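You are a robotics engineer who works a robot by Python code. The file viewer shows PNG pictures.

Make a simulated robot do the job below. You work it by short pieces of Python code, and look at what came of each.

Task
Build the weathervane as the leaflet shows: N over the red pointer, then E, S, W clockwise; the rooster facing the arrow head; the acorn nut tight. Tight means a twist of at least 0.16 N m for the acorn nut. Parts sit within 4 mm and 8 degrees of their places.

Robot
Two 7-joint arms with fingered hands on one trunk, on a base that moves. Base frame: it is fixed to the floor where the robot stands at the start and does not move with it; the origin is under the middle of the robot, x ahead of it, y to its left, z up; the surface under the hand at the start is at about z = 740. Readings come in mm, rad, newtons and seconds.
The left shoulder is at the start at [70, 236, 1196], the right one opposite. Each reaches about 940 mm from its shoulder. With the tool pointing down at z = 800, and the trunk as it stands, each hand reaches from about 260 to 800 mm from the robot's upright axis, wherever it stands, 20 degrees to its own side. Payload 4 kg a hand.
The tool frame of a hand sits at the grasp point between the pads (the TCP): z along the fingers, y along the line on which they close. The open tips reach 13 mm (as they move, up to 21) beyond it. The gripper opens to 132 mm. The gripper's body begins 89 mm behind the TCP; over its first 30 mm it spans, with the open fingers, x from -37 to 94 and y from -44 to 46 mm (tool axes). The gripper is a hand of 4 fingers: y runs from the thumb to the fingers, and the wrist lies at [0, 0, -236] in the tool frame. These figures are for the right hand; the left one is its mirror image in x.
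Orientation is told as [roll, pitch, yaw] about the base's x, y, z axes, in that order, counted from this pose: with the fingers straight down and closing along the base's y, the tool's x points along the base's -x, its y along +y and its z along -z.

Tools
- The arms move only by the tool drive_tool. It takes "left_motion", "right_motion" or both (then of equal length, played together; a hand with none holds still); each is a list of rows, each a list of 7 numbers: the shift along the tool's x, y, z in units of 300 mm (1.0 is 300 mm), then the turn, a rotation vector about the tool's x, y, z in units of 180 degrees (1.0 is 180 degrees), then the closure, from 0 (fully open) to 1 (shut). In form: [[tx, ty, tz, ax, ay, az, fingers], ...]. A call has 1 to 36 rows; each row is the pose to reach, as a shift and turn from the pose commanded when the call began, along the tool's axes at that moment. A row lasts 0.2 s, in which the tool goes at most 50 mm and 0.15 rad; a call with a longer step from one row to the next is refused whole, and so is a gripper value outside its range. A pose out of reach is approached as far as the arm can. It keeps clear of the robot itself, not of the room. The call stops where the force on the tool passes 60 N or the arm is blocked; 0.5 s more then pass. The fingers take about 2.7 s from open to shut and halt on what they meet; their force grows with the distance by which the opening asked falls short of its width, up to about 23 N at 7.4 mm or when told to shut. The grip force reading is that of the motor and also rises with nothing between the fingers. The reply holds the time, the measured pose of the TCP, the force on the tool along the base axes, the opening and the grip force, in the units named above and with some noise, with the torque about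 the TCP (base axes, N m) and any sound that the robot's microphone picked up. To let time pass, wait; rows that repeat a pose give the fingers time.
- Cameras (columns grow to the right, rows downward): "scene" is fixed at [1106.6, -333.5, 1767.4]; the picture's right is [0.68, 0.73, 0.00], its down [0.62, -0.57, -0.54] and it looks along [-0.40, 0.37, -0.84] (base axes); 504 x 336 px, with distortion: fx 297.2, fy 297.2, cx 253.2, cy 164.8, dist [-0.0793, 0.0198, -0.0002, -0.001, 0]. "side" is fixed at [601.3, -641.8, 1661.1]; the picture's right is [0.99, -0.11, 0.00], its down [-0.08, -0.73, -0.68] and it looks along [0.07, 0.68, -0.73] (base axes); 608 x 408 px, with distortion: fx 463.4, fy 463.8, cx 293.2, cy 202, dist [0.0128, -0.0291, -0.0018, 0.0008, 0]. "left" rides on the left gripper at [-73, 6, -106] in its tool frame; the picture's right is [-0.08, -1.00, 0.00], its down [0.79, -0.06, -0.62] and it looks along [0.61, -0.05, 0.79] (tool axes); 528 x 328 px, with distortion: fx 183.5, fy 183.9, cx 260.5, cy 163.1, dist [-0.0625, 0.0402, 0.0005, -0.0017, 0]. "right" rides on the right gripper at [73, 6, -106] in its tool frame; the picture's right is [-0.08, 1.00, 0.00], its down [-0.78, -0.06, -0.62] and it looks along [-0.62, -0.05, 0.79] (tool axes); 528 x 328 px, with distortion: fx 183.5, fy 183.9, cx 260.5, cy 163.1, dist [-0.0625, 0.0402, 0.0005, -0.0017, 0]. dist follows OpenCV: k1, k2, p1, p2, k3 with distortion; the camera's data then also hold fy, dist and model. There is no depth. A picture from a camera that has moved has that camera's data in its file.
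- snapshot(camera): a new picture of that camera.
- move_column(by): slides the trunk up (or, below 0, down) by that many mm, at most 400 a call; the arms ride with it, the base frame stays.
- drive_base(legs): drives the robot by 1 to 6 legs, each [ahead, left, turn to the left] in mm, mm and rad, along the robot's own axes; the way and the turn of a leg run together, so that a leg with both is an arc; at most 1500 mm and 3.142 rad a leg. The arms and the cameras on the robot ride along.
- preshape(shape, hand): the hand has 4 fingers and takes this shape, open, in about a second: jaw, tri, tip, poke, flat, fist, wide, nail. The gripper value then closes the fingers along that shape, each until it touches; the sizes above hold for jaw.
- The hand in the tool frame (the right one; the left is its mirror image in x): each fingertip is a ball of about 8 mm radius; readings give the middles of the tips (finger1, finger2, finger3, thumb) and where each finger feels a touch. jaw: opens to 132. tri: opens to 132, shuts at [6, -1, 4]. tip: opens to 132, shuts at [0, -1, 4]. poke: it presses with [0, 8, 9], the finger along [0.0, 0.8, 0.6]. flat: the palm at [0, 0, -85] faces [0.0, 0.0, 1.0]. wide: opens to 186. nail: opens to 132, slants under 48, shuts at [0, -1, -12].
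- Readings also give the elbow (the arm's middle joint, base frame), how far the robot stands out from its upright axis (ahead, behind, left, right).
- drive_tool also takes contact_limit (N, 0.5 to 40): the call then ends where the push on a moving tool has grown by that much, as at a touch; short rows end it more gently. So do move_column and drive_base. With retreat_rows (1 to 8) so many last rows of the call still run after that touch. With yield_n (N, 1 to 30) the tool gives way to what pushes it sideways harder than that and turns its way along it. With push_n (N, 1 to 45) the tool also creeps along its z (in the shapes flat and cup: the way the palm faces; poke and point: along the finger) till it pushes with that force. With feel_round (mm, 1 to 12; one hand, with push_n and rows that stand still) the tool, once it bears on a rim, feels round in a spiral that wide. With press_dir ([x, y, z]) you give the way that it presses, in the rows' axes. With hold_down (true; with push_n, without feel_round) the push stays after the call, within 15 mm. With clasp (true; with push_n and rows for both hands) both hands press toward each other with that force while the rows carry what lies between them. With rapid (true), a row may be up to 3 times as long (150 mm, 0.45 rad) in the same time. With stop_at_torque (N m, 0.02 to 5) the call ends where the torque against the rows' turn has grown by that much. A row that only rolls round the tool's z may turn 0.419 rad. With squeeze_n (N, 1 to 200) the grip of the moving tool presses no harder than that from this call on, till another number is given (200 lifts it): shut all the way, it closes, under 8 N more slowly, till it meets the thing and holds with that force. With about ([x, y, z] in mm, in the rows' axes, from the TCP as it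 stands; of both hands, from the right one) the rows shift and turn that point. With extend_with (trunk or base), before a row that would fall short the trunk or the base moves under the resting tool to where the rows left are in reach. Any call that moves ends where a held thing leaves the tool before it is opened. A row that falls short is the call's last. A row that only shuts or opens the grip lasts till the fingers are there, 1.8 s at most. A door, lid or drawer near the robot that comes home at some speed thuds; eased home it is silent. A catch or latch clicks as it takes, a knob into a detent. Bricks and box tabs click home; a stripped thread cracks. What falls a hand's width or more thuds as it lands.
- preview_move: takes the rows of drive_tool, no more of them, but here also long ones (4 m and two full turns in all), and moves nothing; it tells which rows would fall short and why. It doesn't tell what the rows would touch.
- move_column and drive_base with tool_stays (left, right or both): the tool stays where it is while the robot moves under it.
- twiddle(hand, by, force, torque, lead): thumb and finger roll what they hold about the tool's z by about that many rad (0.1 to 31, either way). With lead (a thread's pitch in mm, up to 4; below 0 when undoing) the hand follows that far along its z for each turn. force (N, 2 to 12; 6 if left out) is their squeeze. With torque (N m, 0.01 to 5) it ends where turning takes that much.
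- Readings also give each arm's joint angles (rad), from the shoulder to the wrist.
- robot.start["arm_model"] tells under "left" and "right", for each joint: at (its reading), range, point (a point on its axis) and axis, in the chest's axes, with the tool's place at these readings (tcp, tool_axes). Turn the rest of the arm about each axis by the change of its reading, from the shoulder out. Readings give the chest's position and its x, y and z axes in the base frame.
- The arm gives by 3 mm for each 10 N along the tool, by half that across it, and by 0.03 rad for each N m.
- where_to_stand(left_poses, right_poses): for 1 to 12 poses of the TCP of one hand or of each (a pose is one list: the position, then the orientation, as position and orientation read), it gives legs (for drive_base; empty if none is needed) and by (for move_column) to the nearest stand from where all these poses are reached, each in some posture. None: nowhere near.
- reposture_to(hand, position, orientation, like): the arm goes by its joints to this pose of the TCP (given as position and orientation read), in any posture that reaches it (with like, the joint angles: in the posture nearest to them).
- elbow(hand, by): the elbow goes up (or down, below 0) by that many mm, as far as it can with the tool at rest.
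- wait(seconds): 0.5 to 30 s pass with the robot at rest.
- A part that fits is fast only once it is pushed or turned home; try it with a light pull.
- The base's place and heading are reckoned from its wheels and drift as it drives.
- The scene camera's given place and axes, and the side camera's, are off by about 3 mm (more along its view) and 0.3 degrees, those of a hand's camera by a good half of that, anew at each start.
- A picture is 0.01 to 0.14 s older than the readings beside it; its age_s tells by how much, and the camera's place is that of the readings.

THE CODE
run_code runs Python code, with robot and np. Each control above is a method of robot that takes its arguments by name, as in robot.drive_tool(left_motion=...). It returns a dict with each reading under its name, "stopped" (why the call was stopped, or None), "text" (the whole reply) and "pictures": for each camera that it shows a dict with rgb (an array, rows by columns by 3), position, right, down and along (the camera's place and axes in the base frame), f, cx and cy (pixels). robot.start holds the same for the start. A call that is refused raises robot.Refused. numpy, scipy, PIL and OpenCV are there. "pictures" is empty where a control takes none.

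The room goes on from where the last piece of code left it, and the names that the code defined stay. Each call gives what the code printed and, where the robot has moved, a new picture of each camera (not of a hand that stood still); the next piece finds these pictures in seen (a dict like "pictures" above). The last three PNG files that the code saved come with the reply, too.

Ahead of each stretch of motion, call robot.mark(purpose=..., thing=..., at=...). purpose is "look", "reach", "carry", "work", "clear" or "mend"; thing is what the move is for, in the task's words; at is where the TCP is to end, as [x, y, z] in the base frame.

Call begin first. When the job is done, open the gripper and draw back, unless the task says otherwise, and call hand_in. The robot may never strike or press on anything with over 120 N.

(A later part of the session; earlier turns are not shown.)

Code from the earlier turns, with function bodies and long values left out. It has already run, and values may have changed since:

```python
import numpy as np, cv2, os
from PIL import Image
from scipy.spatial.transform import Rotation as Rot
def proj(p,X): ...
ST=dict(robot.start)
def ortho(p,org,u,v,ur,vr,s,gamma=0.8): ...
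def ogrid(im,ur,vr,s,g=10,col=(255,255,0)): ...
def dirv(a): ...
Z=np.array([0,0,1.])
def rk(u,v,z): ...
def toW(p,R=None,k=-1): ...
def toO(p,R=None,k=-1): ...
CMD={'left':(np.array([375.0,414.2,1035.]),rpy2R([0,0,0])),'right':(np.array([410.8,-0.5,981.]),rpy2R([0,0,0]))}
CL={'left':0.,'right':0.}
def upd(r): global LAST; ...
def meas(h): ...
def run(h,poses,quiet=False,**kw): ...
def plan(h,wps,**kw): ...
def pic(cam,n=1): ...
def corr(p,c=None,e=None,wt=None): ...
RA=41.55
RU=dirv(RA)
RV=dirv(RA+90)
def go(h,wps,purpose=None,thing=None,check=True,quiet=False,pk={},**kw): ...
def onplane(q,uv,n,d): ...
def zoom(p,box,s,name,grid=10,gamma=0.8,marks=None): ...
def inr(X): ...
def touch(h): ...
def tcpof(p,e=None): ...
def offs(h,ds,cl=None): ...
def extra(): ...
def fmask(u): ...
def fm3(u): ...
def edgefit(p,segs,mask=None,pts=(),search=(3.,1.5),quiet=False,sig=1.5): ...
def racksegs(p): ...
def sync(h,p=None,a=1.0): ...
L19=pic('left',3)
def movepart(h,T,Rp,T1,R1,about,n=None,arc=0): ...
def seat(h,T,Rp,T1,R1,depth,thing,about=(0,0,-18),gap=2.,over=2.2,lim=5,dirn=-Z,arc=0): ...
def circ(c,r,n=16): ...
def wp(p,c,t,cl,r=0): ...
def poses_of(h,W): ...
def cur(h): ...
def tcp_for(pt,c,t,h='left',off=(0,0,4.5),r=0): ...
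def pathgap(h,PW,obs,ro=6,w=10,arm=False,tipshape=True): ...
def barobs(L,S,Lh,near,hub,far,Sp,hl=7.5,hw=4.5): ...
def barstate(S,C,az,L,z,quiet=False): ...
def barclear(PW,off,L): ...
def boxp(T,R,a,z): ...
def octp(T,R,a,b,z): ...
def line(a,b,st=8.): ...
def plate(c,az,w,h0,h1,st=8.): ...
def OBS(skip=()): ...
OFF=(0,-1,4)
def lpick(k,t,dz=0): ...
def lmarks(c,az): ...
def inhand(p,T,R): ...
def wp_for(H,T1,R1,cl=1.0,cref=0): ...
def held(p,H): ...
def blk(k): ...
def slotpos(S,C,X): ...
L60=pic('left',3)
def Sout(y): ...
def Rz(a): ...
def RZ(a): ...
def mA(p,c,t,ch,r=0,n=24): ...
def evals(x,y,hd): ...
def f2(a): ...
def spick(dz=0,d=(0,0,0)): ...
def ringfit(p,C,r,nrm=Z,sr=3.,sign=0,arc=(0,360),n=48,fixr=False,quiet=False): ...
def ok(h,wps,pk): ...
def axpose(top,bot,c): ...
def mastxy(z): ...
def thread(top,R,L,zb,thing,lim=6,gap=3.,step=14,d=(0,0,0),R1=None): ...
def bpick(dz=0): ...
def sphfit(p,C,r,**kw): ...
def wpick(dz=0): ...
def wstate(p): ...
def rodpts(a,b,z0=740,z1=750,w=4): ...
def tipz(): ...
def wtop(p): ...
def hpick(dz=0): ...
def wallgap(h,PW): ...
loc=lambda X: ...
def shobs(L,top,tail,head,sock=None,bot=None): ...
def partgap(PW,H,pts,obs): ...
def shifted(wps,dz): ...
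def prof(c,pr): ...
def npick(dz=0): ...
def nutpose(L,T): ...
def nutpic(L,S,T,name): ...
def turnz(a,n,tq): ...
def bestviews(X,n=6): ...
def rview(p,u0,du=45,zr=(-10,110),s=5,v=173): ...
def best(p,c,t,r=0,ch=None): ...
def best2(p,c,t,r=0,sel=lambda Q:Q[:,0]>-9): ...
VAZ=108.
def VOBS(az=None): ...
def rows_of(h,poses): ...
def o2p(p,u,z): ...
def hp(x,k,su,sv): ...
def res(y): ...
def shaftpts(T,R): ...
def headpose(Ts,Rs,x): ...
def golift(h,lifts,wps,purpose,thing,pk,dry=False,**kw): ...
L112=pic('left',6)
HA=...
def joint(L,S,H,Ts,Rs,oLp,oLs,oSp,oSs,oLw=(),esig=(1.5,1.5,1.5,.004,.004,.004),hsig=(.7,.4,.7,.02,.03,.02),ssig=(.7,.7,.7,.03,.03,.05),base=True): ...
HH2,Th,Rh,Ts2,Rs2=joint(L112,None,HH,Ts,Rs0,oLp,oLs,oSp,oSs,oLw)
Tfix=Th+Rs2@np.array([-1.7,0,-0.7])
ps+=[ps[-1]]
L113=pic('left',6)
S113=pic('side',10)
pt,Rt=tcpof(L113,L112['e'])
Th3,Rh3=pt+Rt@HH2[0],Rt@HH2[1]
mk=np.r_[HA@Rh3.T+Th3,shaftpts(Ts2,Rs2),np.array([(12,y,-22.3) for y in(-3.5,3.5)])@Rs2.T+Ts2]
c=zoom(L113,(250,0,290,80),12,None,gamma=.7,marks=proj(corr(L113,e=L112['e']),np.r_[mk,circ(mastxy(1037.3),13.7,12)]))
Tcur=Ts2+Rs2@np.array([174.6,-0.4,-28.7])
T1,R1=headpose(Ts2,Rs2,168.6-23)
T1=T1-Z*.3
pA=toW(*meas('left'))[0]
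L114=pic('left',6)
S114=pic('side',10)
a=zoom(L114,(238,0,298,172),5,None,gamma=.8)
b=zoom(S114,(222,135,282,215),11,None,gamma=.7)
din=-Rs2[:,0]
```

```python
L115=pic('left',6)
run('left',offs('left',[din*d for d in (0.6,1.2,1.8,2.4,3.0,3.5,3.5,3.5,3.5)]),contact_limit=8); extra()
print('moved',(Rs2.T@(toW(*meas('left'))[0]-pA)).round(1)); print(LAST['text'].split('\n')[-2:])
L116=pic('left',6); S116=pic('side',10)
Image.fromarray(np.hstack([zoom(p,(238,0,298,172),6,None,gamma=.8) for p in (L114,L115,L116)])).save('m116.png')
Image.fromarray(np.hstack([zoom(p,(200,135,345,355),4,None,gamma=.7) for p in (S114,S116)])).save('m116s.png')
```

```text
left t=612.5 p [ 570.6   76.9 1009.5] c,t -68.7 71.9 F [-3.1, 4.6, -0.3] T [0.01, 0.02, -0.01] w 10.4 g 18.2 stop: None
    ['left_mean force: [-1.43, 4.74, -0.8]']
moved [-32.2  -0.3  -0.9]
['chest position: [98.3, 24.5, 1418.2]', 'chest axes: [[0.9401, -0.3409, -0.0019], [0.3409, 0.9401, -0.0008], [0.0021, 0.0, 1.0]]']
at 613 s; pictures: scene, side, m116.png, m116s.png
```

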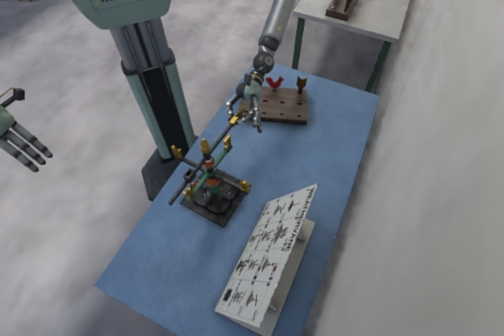

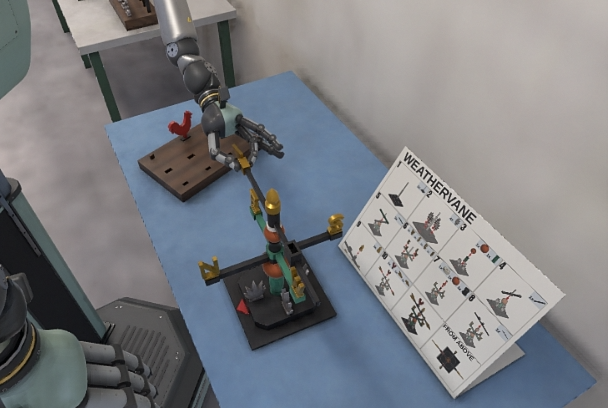

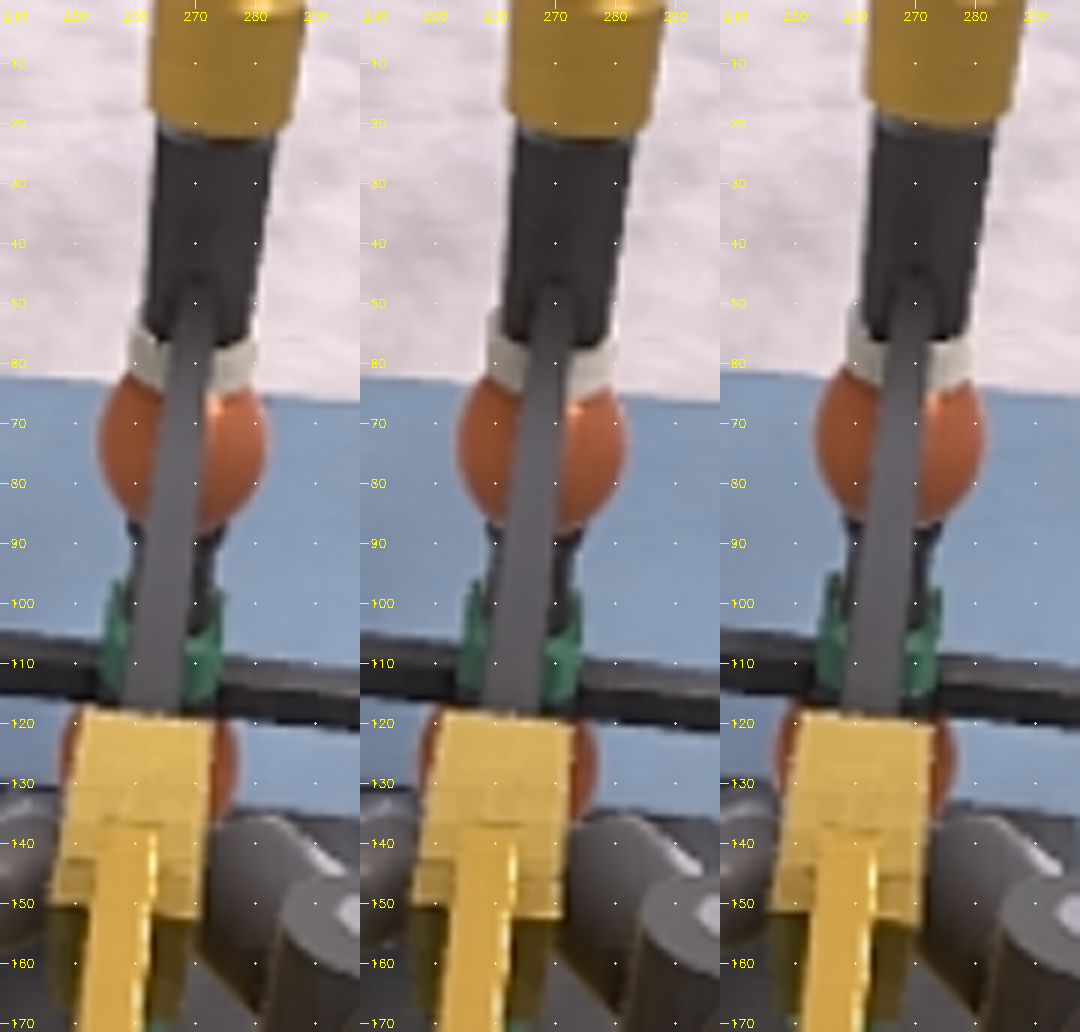

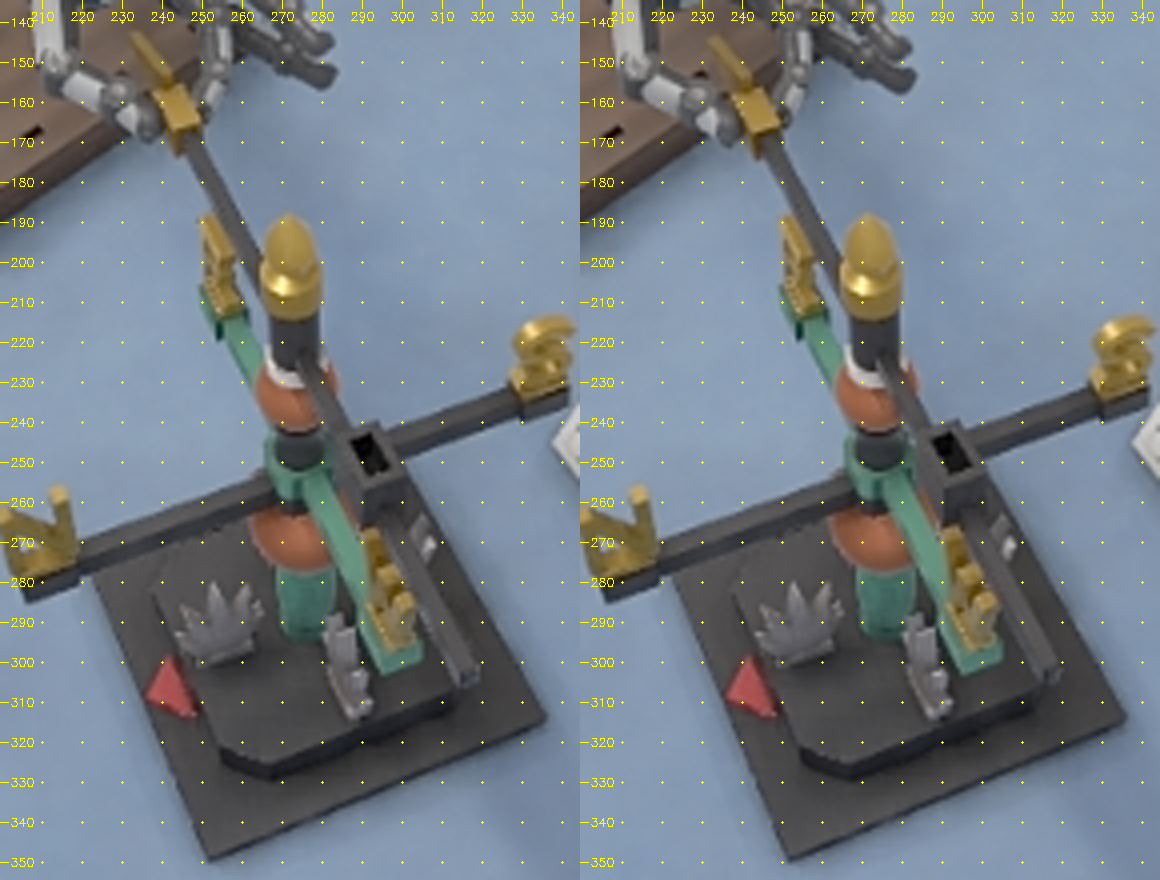

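```python
run('left',offs('left',[-din*d for d in (2,4,5.5,6.5,6.5,6.5,6.5)])); extra()
print('moved',(Rs2.T@(toW(*meas('left'))[0]-pA)).round(1)); print(LAST['text'].split('\n')[-2:])
L117=pic('left',6)
Image.fromarray(np.hstack([zoom(p,(238,0,298,172),6,None,gamma=.8) for p in (L115,L117)])).save('m117.png')
```

```text
left t=614.0 p [ 569.8   79.6 1011.5] c,t -68.7 72.0 F [-0.8, -0.6, -1.1] T [0.03, -0.01, 0.01] w 10.4 g 17.4 stop: None
    ['left_mean force: [0.1, 0.01, -0.27]']
moved [-29.4  -0.4   1.1]
['chest position: [99.8, 24.1, 1417.3]', 'chest axes: [[0.9401, -0.341, -0.0024], [0.341, 0.9401, -0.0001], [0.0023, -0.0007, 1.0]]']
at 614 s; pictures: scene, left, side, m117.png
```

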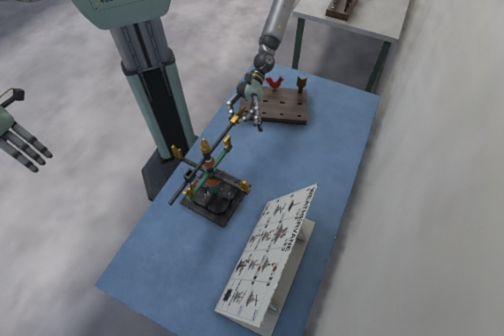

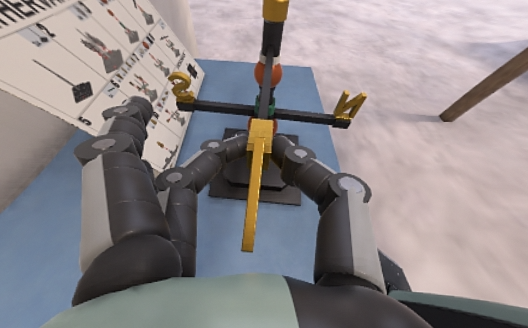

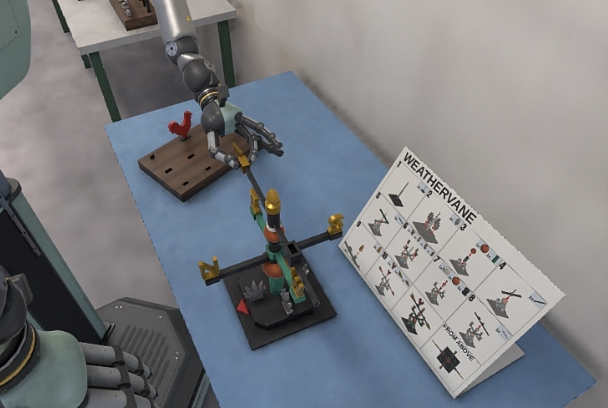

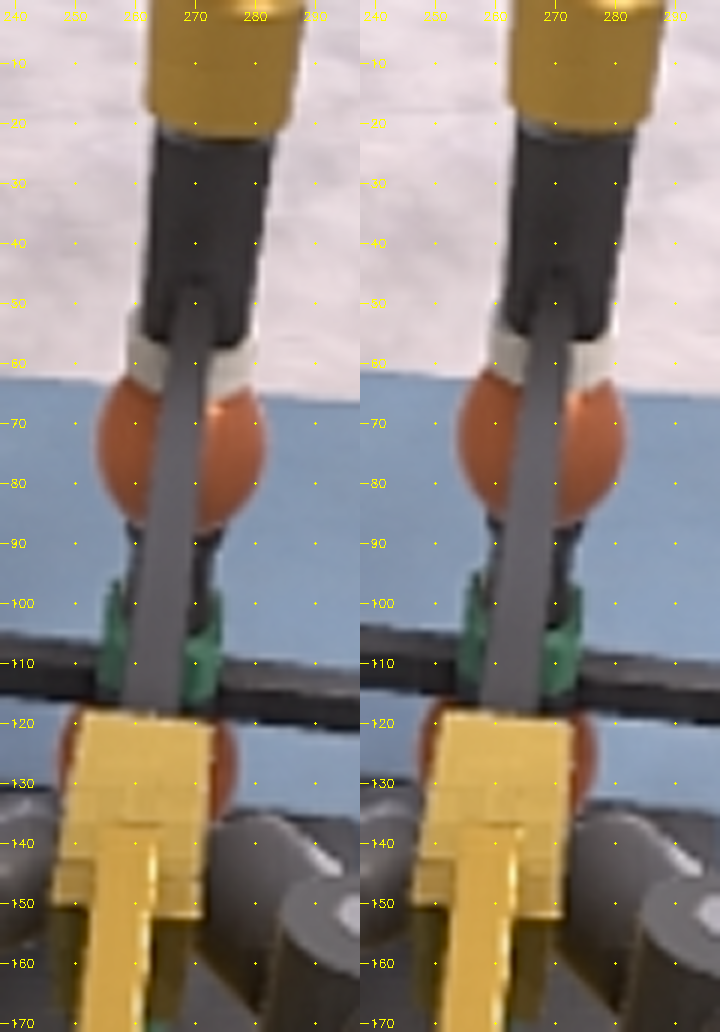

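```python
run('left',offs('left',[din*d for d in (1.5,3,4.5,6,7.5,8.7,9.7,10.5,11,11,11,11)]),contact_limit=14); extra()
print('moved',(Rs2.T@(toW(*meas('left'))[0]-pA)).round(1)); print(LAST['text'].split('\n')[-2:])
L118=pic('left',6); S118=pic('side',10)
Image.fromarray(np.hstack([zoom(p,(238,0,298,172),6,None,gamma=.8) for p in (L115,L116,L118)])).save('m118.png')
Image.fromarray(np.hstack([zoom(p,(200,135,345,355),4,None,gamma=.7) for p in (S114,S118)])).save('m118s.png')
```

```text
left t=616.6 p [ 572.1   75.3 1009.6] c,t -68.6 71.9 F [-3.4, 10.5, -2.1] T [0.03, 0.01, 0.02] w 10.7 g 17.9 stop: None
    ['left_mean force: [-3.11, 10.31, -2.18]']
moved [-34.2  -1.3  -0.7]
['chest position: [97.4, 26.2, 1417.1]', 'chest axes: [[0.9401, -0.3409, -0.0015], [0.3409, 0.9401, -0.0016], [0.0019, 0.001, 1.0]]']
at 617 s; pictures: scene, left, side, m118.png, m118s.png
```

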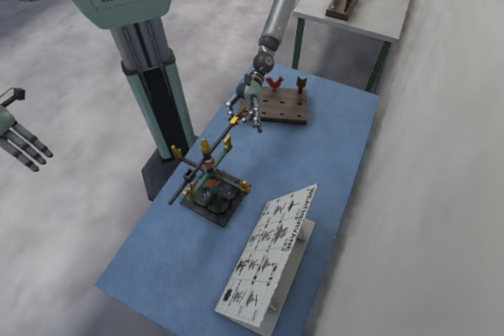

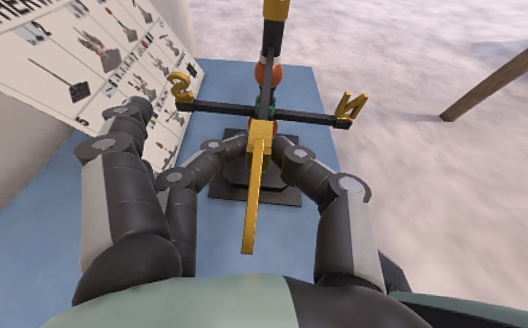

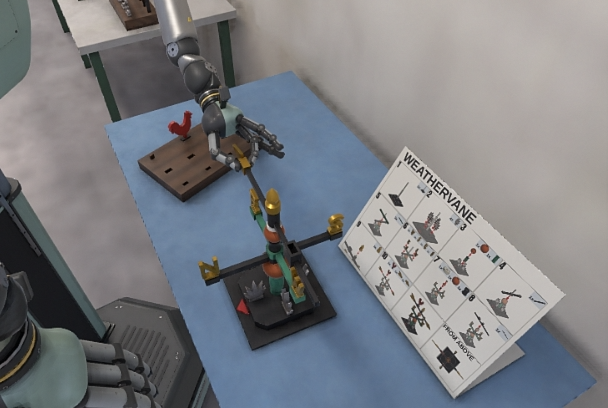

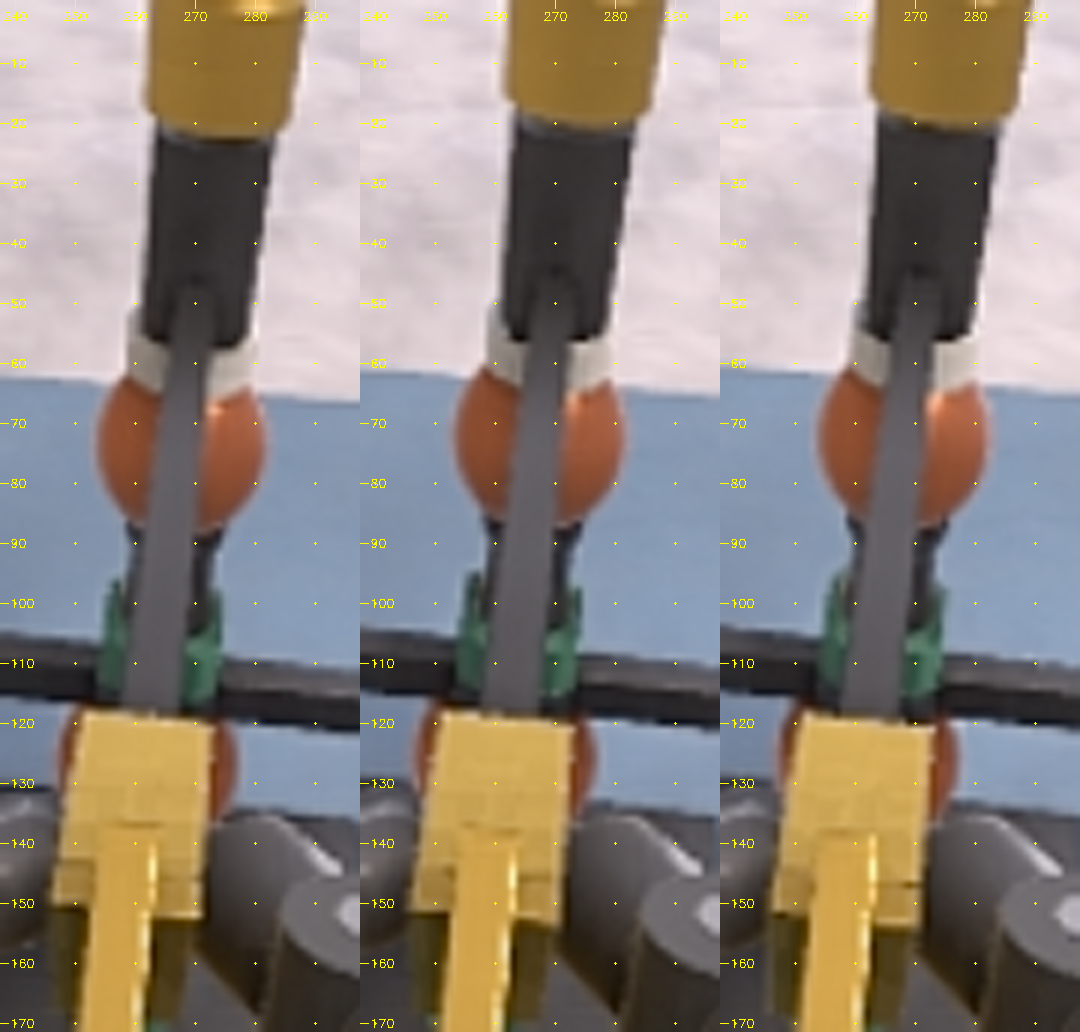

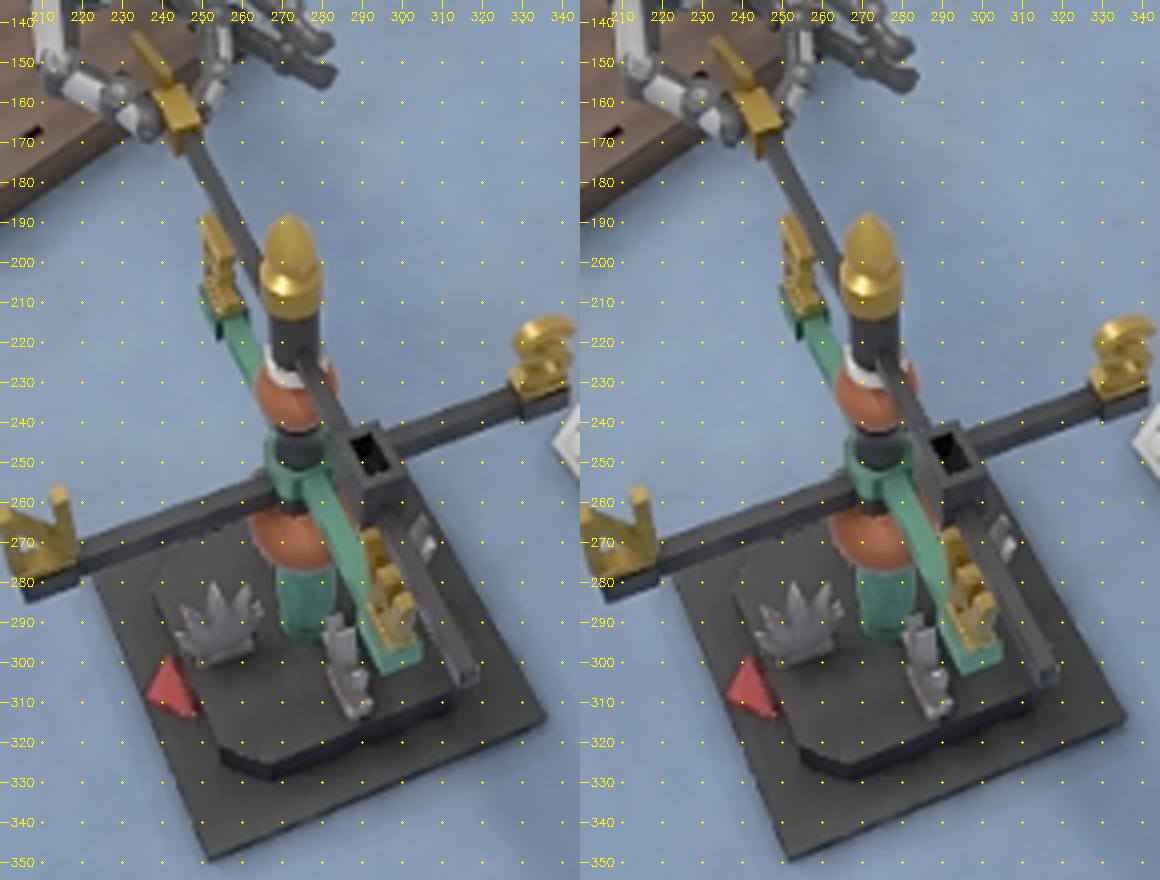

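```python
def VOBS(az=None,head=True,tail=False,roo=False):
    az=VAZ if az is None else az; d=dirv(az); T=mastxy(1035)
    o=line(T-Z*28-d*190,T-Z*28+d*168)+line(T-Z*10-d*75,T-Z*10-d*100)+line(T,T+Z*52)
    if head: o+=line(T-Z*26+d*168,T-Z*26+d*225)+line(T-Z*10+d*170,T-Z*26+d*225)+line(T-Z*42+d*170,T-Z*26+d*225)
    if roo: o+=plate(T-d*88,az,36,4,86)
    if tail: o+=plate(T-Z*45-d*228,az,32,4,36)
    return np.array(o)
VAZ=107.3
RP=rk(152.7,173.2,32); cl0=1-40/132
g_r=wp(tcp_for(RP,RA,0,off=OFF,r=3.5),RA,0,cl0,3.5); hov=np.array(g_r); hov[2]+=48
p0=cur('left'); p0[3]+=360; p0[:3]-=din*6; print(p0)
wps=[wp(p0[:3]+Z*45-din*45,p0[3]-2,p0[4]-4,cl0,p0[6]),wp((510,300,1010),220,15,cl0,2),wp((430,430,945),110,0,cl0,3.5),wp(hov[:3]+Z*55,RA,0,cl0,3.5),list(hov)]
pk=dict(ease=2.0,blend=[30,90,90,40],v=42,w=8.4)
_cl=CL['left']; CL['left']=cl0
PW=plan('left',wps,**pk); print(len(PW))
if len(PW)<=36: print(ok('left',wps,pk))
CL['left']=_cl
print(pathgap('left',PW,np.r_[OBS(),VOBS()])); print(pathgap('left',[g_r],OBS(skip=('rooster',))))
ps=poses_of('left',PW); print(max(Rot.from_matrix(a[1].T@b[1]).magnitude() for a,b in zip(ps,ps[1:])))
```

```text
[5.70558007e+02 7.43557996e+01 1.01034809e+03 2.91530149e+02
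 7.17413405e+01 1.00000000e+00 4.09654951e-01]
36
(36, 'every row is in reach')
[11, 12, 20, 24, 33, 39, 44, 51, 52, 53, 58, 60, 63, 71, 84, 94, 103, 118, 136, 137, 129, 115, 102, 90, 80, 72, 65, 60, 56, 52, 48, 44, 42, 29, 12, 12]
[27]
0.14656256289657035
at 617 s; pictures: scene, side
```

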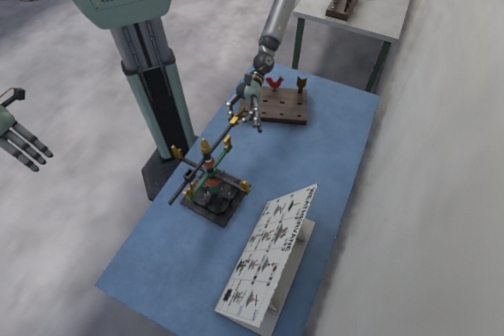

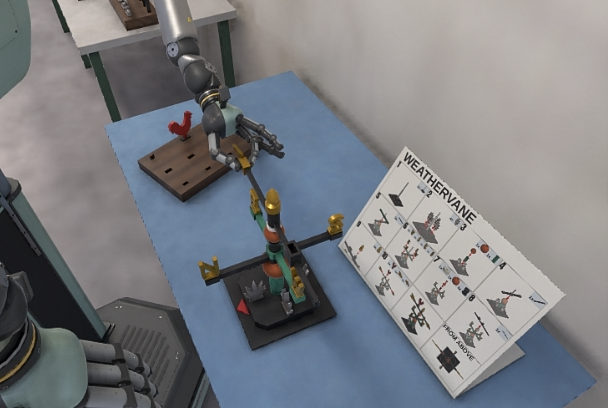

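```python
robot.mark(purpose='clear',thing='arrow head',at=[float(a) for a in toO(p0[:3]+Z*45-din*45)])
ps=offs('left',[-din*3,-din*5.5]); ps+=[(ps[-1][0],ps[-1][1],cl0)]
run('left',ps); extra()
L119=pic('left',6); S119=pic('side',10)
a=zoom(L119,(218,0,308,260),3,None,gamma=.8); b=zoom(S119,(200,130,345,325),4,None,gamma=.7)
Image.fromarray(np.hstack([a[:780],b[:780]])).save('m119.png')
```

```text
left t=618.9 p [ 572.    75.2 1010.8] c,t -68.7 72.0 F [0.3, 0.4, -0.7] T [-0.02, -0.03, -0.01] w 40.0 g 0.0 stop: None
    []
at 619 s; pictures: scene, left, side, m119.png
```

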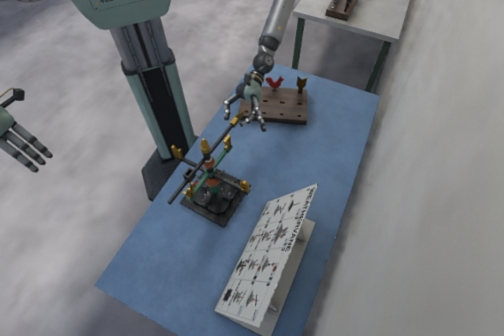

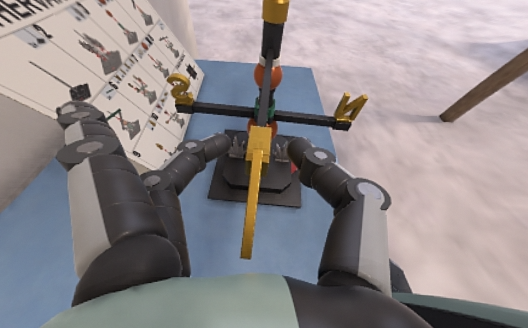

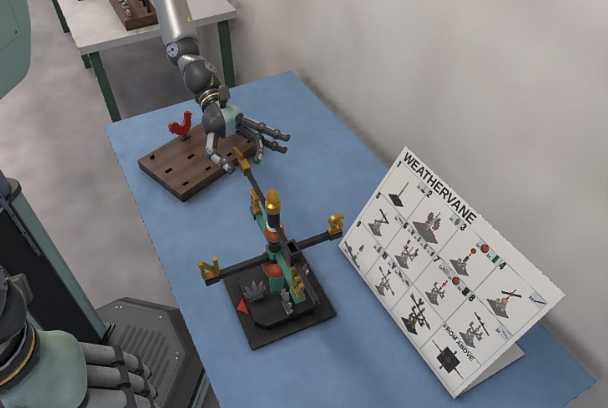

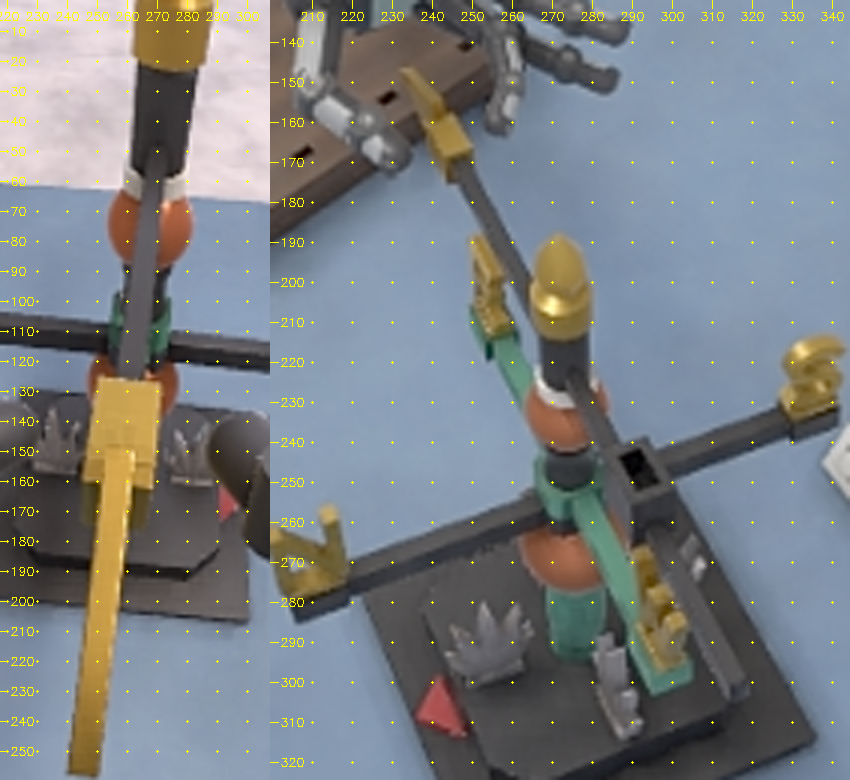

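```python
go('left',wps,'reach','rooster',pk=pk)
print(ST['left_joint angles'],ST['chest position'])
L120=pic('left',6); S120=pic('side',10); SC20=pic('scene',8)
edgefit(L120,racksegs(L120),fmask)
print('tcp cam',inr(tcpof(L120)[0]),'meas',inr(toW(*meas('left'))[0]),'cmd',inr(hov[:3]))
zoom(L120,(210,40,320,270),5,'l120z.png',gamma=.65,marks=proj(corr(L120),[rk(152.7+a,173.2+b,c) for a in(-14,14) for b in(-8,8) for c in (0,)]))
a=zoom(S119,(222,135,282,215),11,None,gamma=.7); b=zoom(S120,(222,135,282,215),11,None,gamma=.7)
Image.fromarray(np.hstack([a,b])).save('m120.png')
```

```text
left t=626.6 p [393.3 467.4 853.3] c,t 41.2 -0.3 F [1.2, -0.8, -0.6] T [-0.02, 0.0, -0.01] w 40.1 g 0.0 stop: None
[0.517, 1.714, -1.742, 2.009, -0.422, -0.309, -1.983] [97.6, 24.5, 1412.9]
  fit n 32 rms 0.12 e [ 0.  -0.7  1.1] [-0.3 -0.2 -0.8]
tcp cam [155.3 173.5  81.8] meas [155.8 174.9  81.8] cmd [152.7 174.   84.1]
at 627 s; pictures: scene, left, side, l120z.png, m120.png
```

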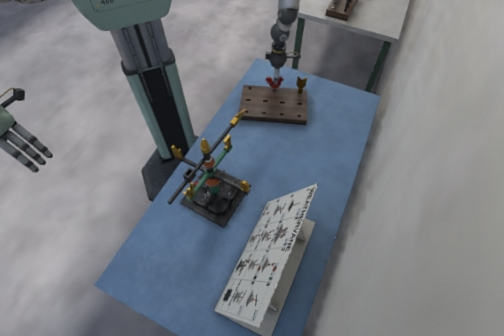

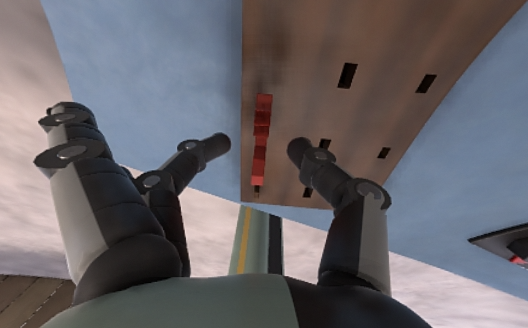

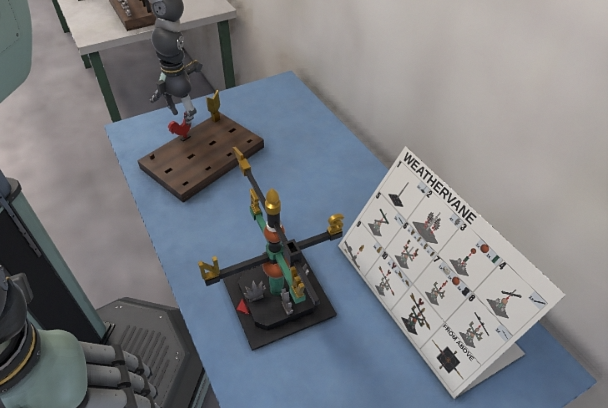

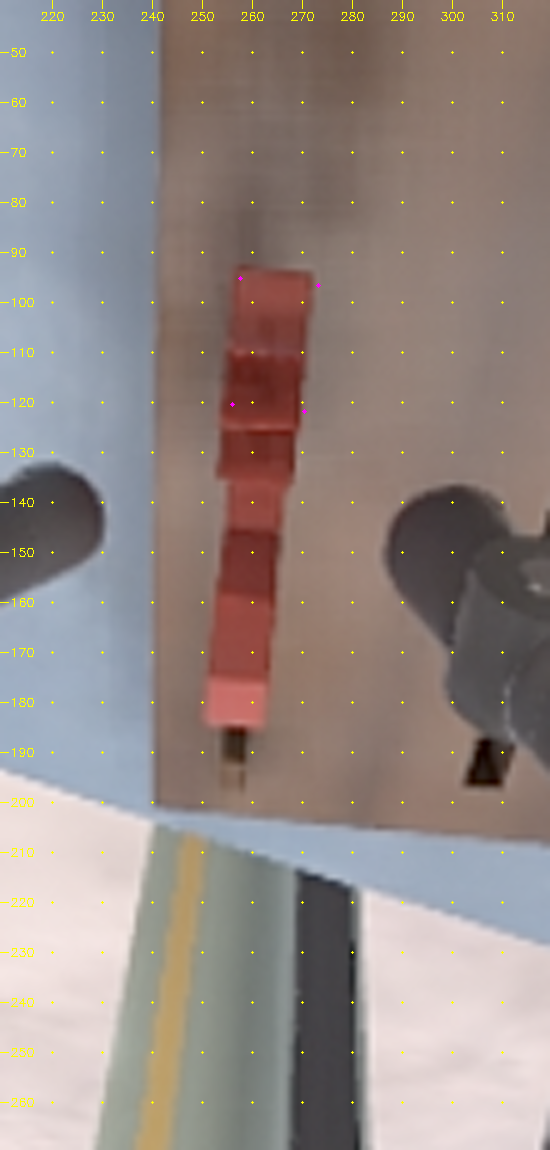

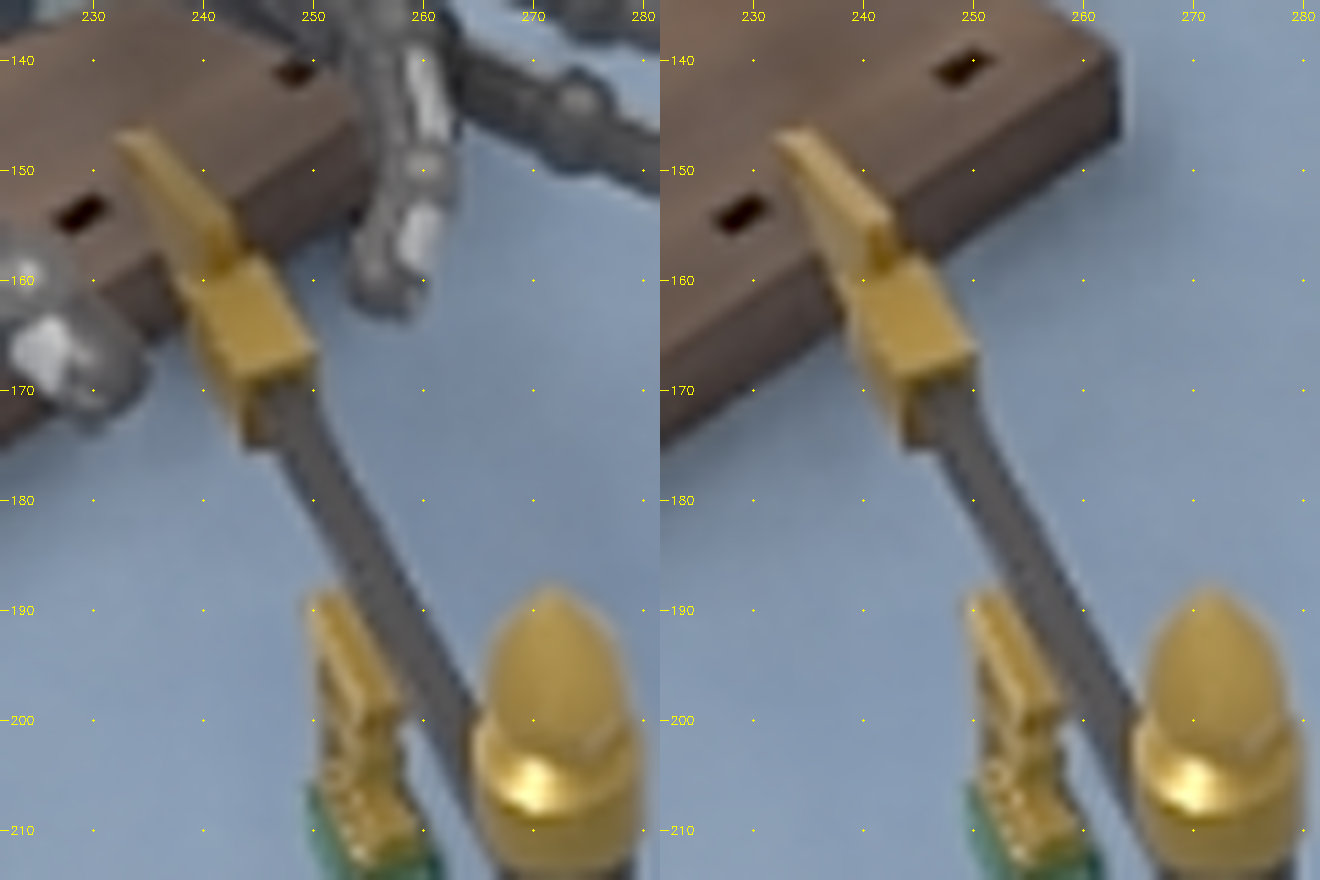

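```python
q=corr(L120)
for nm,uvs,h in (('beak',[(256.8,92.8),(272.2,94.2)],68),('comb',[(253.8,124.2),(269.3,125.3)],88),('saddle',[(255,145),(265.6,146)],50),('tail',[(250.2,184),(262.7,185)],74)):
    print(nm,[inr(onplane(q,uv,Z,rk(0,0,h)[2])) for uv in uvs])
im=ortho(L19,rk(0,169.3,0),RU,Z,(110,200),(-15,100),7,gamma=.55); a=ogrid(im,(110,200),(-15,100),7)
im=ortho(L60,rk(0,169.3,0),RU,Z,(100,200),(-15,100),7,gamma=.55); b=ogrid(im,(100,200),(-15,100),7)
im=ortho(S119,rk(0,169.3,0),RU,Z,(100,205),(-15,100),7,gamma=.6); c=ogrid(im,(100,205),(-15,100),7)
Image.fromarray(np.hstack([a,b,c])).save('ro_o2.png')
```

```text
beak [array([190.2, 178.2,  68. ]), array([190.2, 168.3,  68. ])]
comb [array([177.9, 177.7,  88. ]), array([178.1, 168.5,  88. ])]
saddle [array([138.8, 178. ,  50. ]), array([138.9, 168.6,  50. ])]
tail [array([113.9, 178.8,  74. ]), array([114.2, 167.9,  74. ])]
at 627 s; pictures: none, as the robot has not moved
```

```python
a=ogrid(ortho(L19,rk(0,168.3,0),RU,Z,(110,200),(-15,100),7,gamma=.55),(110,200),(-15,100),7)
b=ogrid(ortho(L60,rk(0,168.3,0),RU,Z,(100,200),(-15,100),7,gamma=.55),(100,200),(-15,100),7)
c=ogrid(ortho(S119,rk(0,168.3,0),RU,Z,(100,205),(-15,100),7,gamma=.6),(100,205),(-15,100),7)
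Image.fromarray(np.hstack([a,b,c])).save('rooster_ortho_120.png')
```

```text
at 627 s; pictures: none, as the robot has not moved
```

```python
import os; print(os.path.getsize('rooster_ortho_120.png'),a.shape)
Image.fromarray(np.hstack([a,c])).save('ro121.png')
```

```text
879907 (805, 630, 3)
at 627 s; pictures: ro121.png
```

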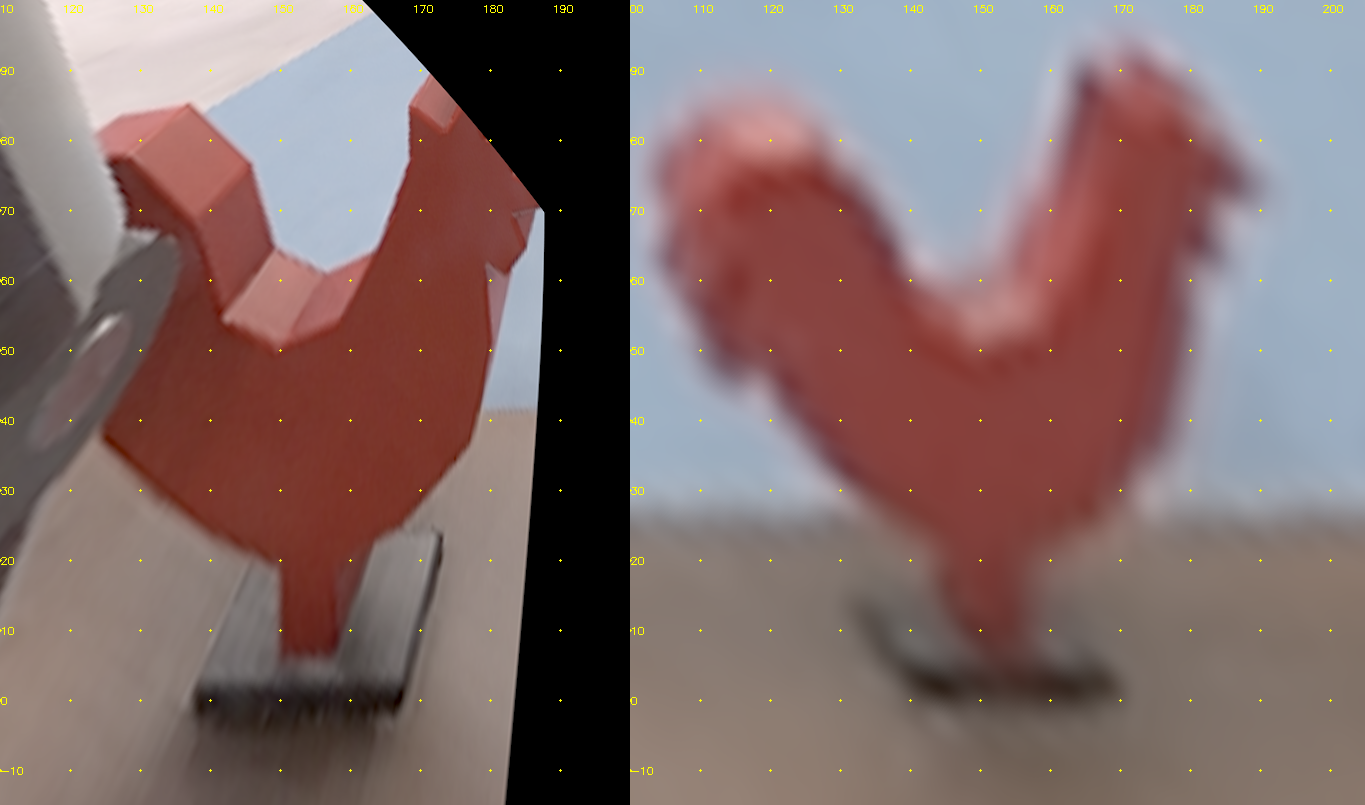

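```python
sync('left',L120,a=.9)
RP=rk(153.2,173.3,36); cl1=1-24/132
g_r=wp(tcp_for(RP,RA,0,off=OFF,r=3.5),RA,0,cl1,3.5)
go('left',[g_r],'reach','rooster',pk=dict(v=14,ease=2))
L121=pic('left',6)
edgefit(L121,racksegs(L121),fmask)
pt,Rt=tcpof(L121); print('pinch cam',inr(pt+Rt@OFF),'meas',inr(toW(*meas('left'))[0]+Rt@OFF))
RM=np.array([(a,b,c) for a in(-14,14) for b in(-7,7) for c in(6.5,)]+[(37,b,70) for b in(-5,5)]+[(-28,b,78) for b in(-5,5)])
zoom(L121,(215,100,305,260),7,'l121z.png',gamma=.6,marks=proj(corr(L121),[rk(153.2+a,173.3+b,c) for a,b,c in RM]))
```

```text
sync [ 2.1  1.8 -2.3] [-2.5  4.1 -3. ]
left t=628.3 p [392.1 464.1 812. ] c,t 41.3 -0.3 F [-1.0, 0.7, 0.4] T [-0.02, 0.0, 0.0] w 24.2 g 0.0 stop: None
  fit n 32 rms 0.10 e [ 0.6 -0.5  0.9] [-0.5  0.2 -0.6]
pinch cam [152.1 171.8  36. ] meas [152.6 172.5  36.4]
at 628 s; pictures: scene, left, side, l121z.png
```

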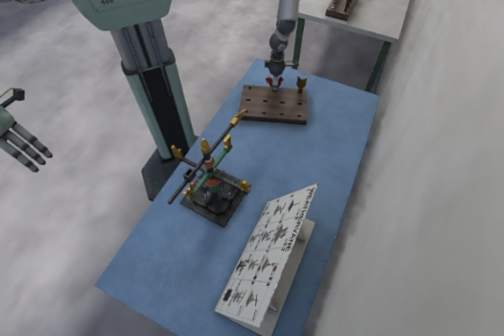

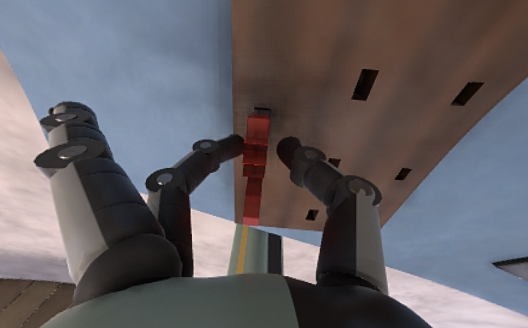

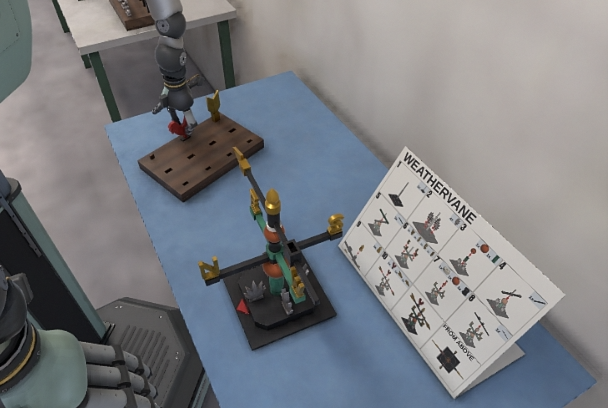

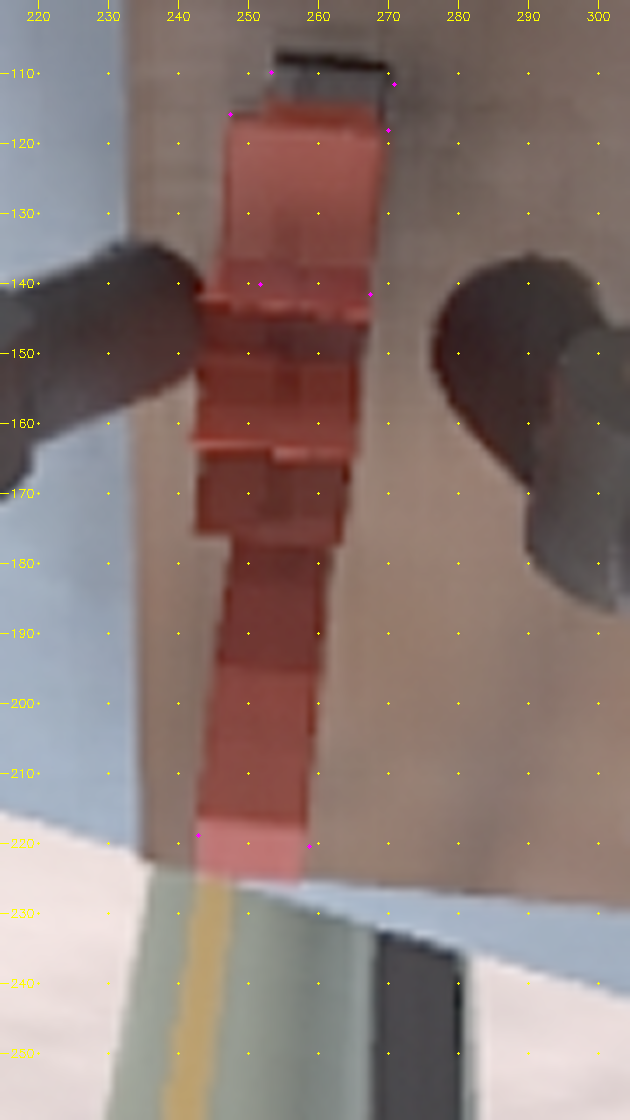

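```python
ps=offs('left',[RU*.8+RV*1.5],cl=CL['left']+.03); ps+=[(ps[0][0],ps[0][1],1.0)]
run('left',ps,squeeze_n=18); touch('left')
L122=pic('left',8)
edgefit(L122,racksegs(L122),fmask)
pt,Rt=tcpof(L122); print('pinch cam',inr(pt+Rt@OFF),'meas',inr(toW(*meas('left'))[0]+Rt@OFF))
a=zoom(L122,(232,100,282,170),14,None,gamma=.55); b=zoom(L122,(232,165,282,235),14,None,gamma=.6)
Image.fromarray(np.hstack([a,b])).save('l122z.png')
```

```text
left t=630.2 p [392.4 465.6 813.6] c,t 41.3 -0.3 F [0.9, 0.0, -0.9] T [0.02, 0.0, 0.0] w 4.3 g 17.7 stop: None
{'left_fingertips': [[-23.4, 88.7, -1.9], [0.8, 9.2, 4.9], [22.7, 88.5, -1.1], [0.2, -12.1, 3.0]], 'left_touch': [None, [1.1, 4.4, 5.2], None, [-0.3, -4.6, 4.0]]} {}
  fit n 32 rms 0.09 e [-0.3  0.1 -0.1] [-0.5  0.3 -0.6]
pinch cam [153.6 172.5  36.3] meas [153.8 173.4  38. ]
at 630 s; pictures: scene, left, side, l122z.png
```

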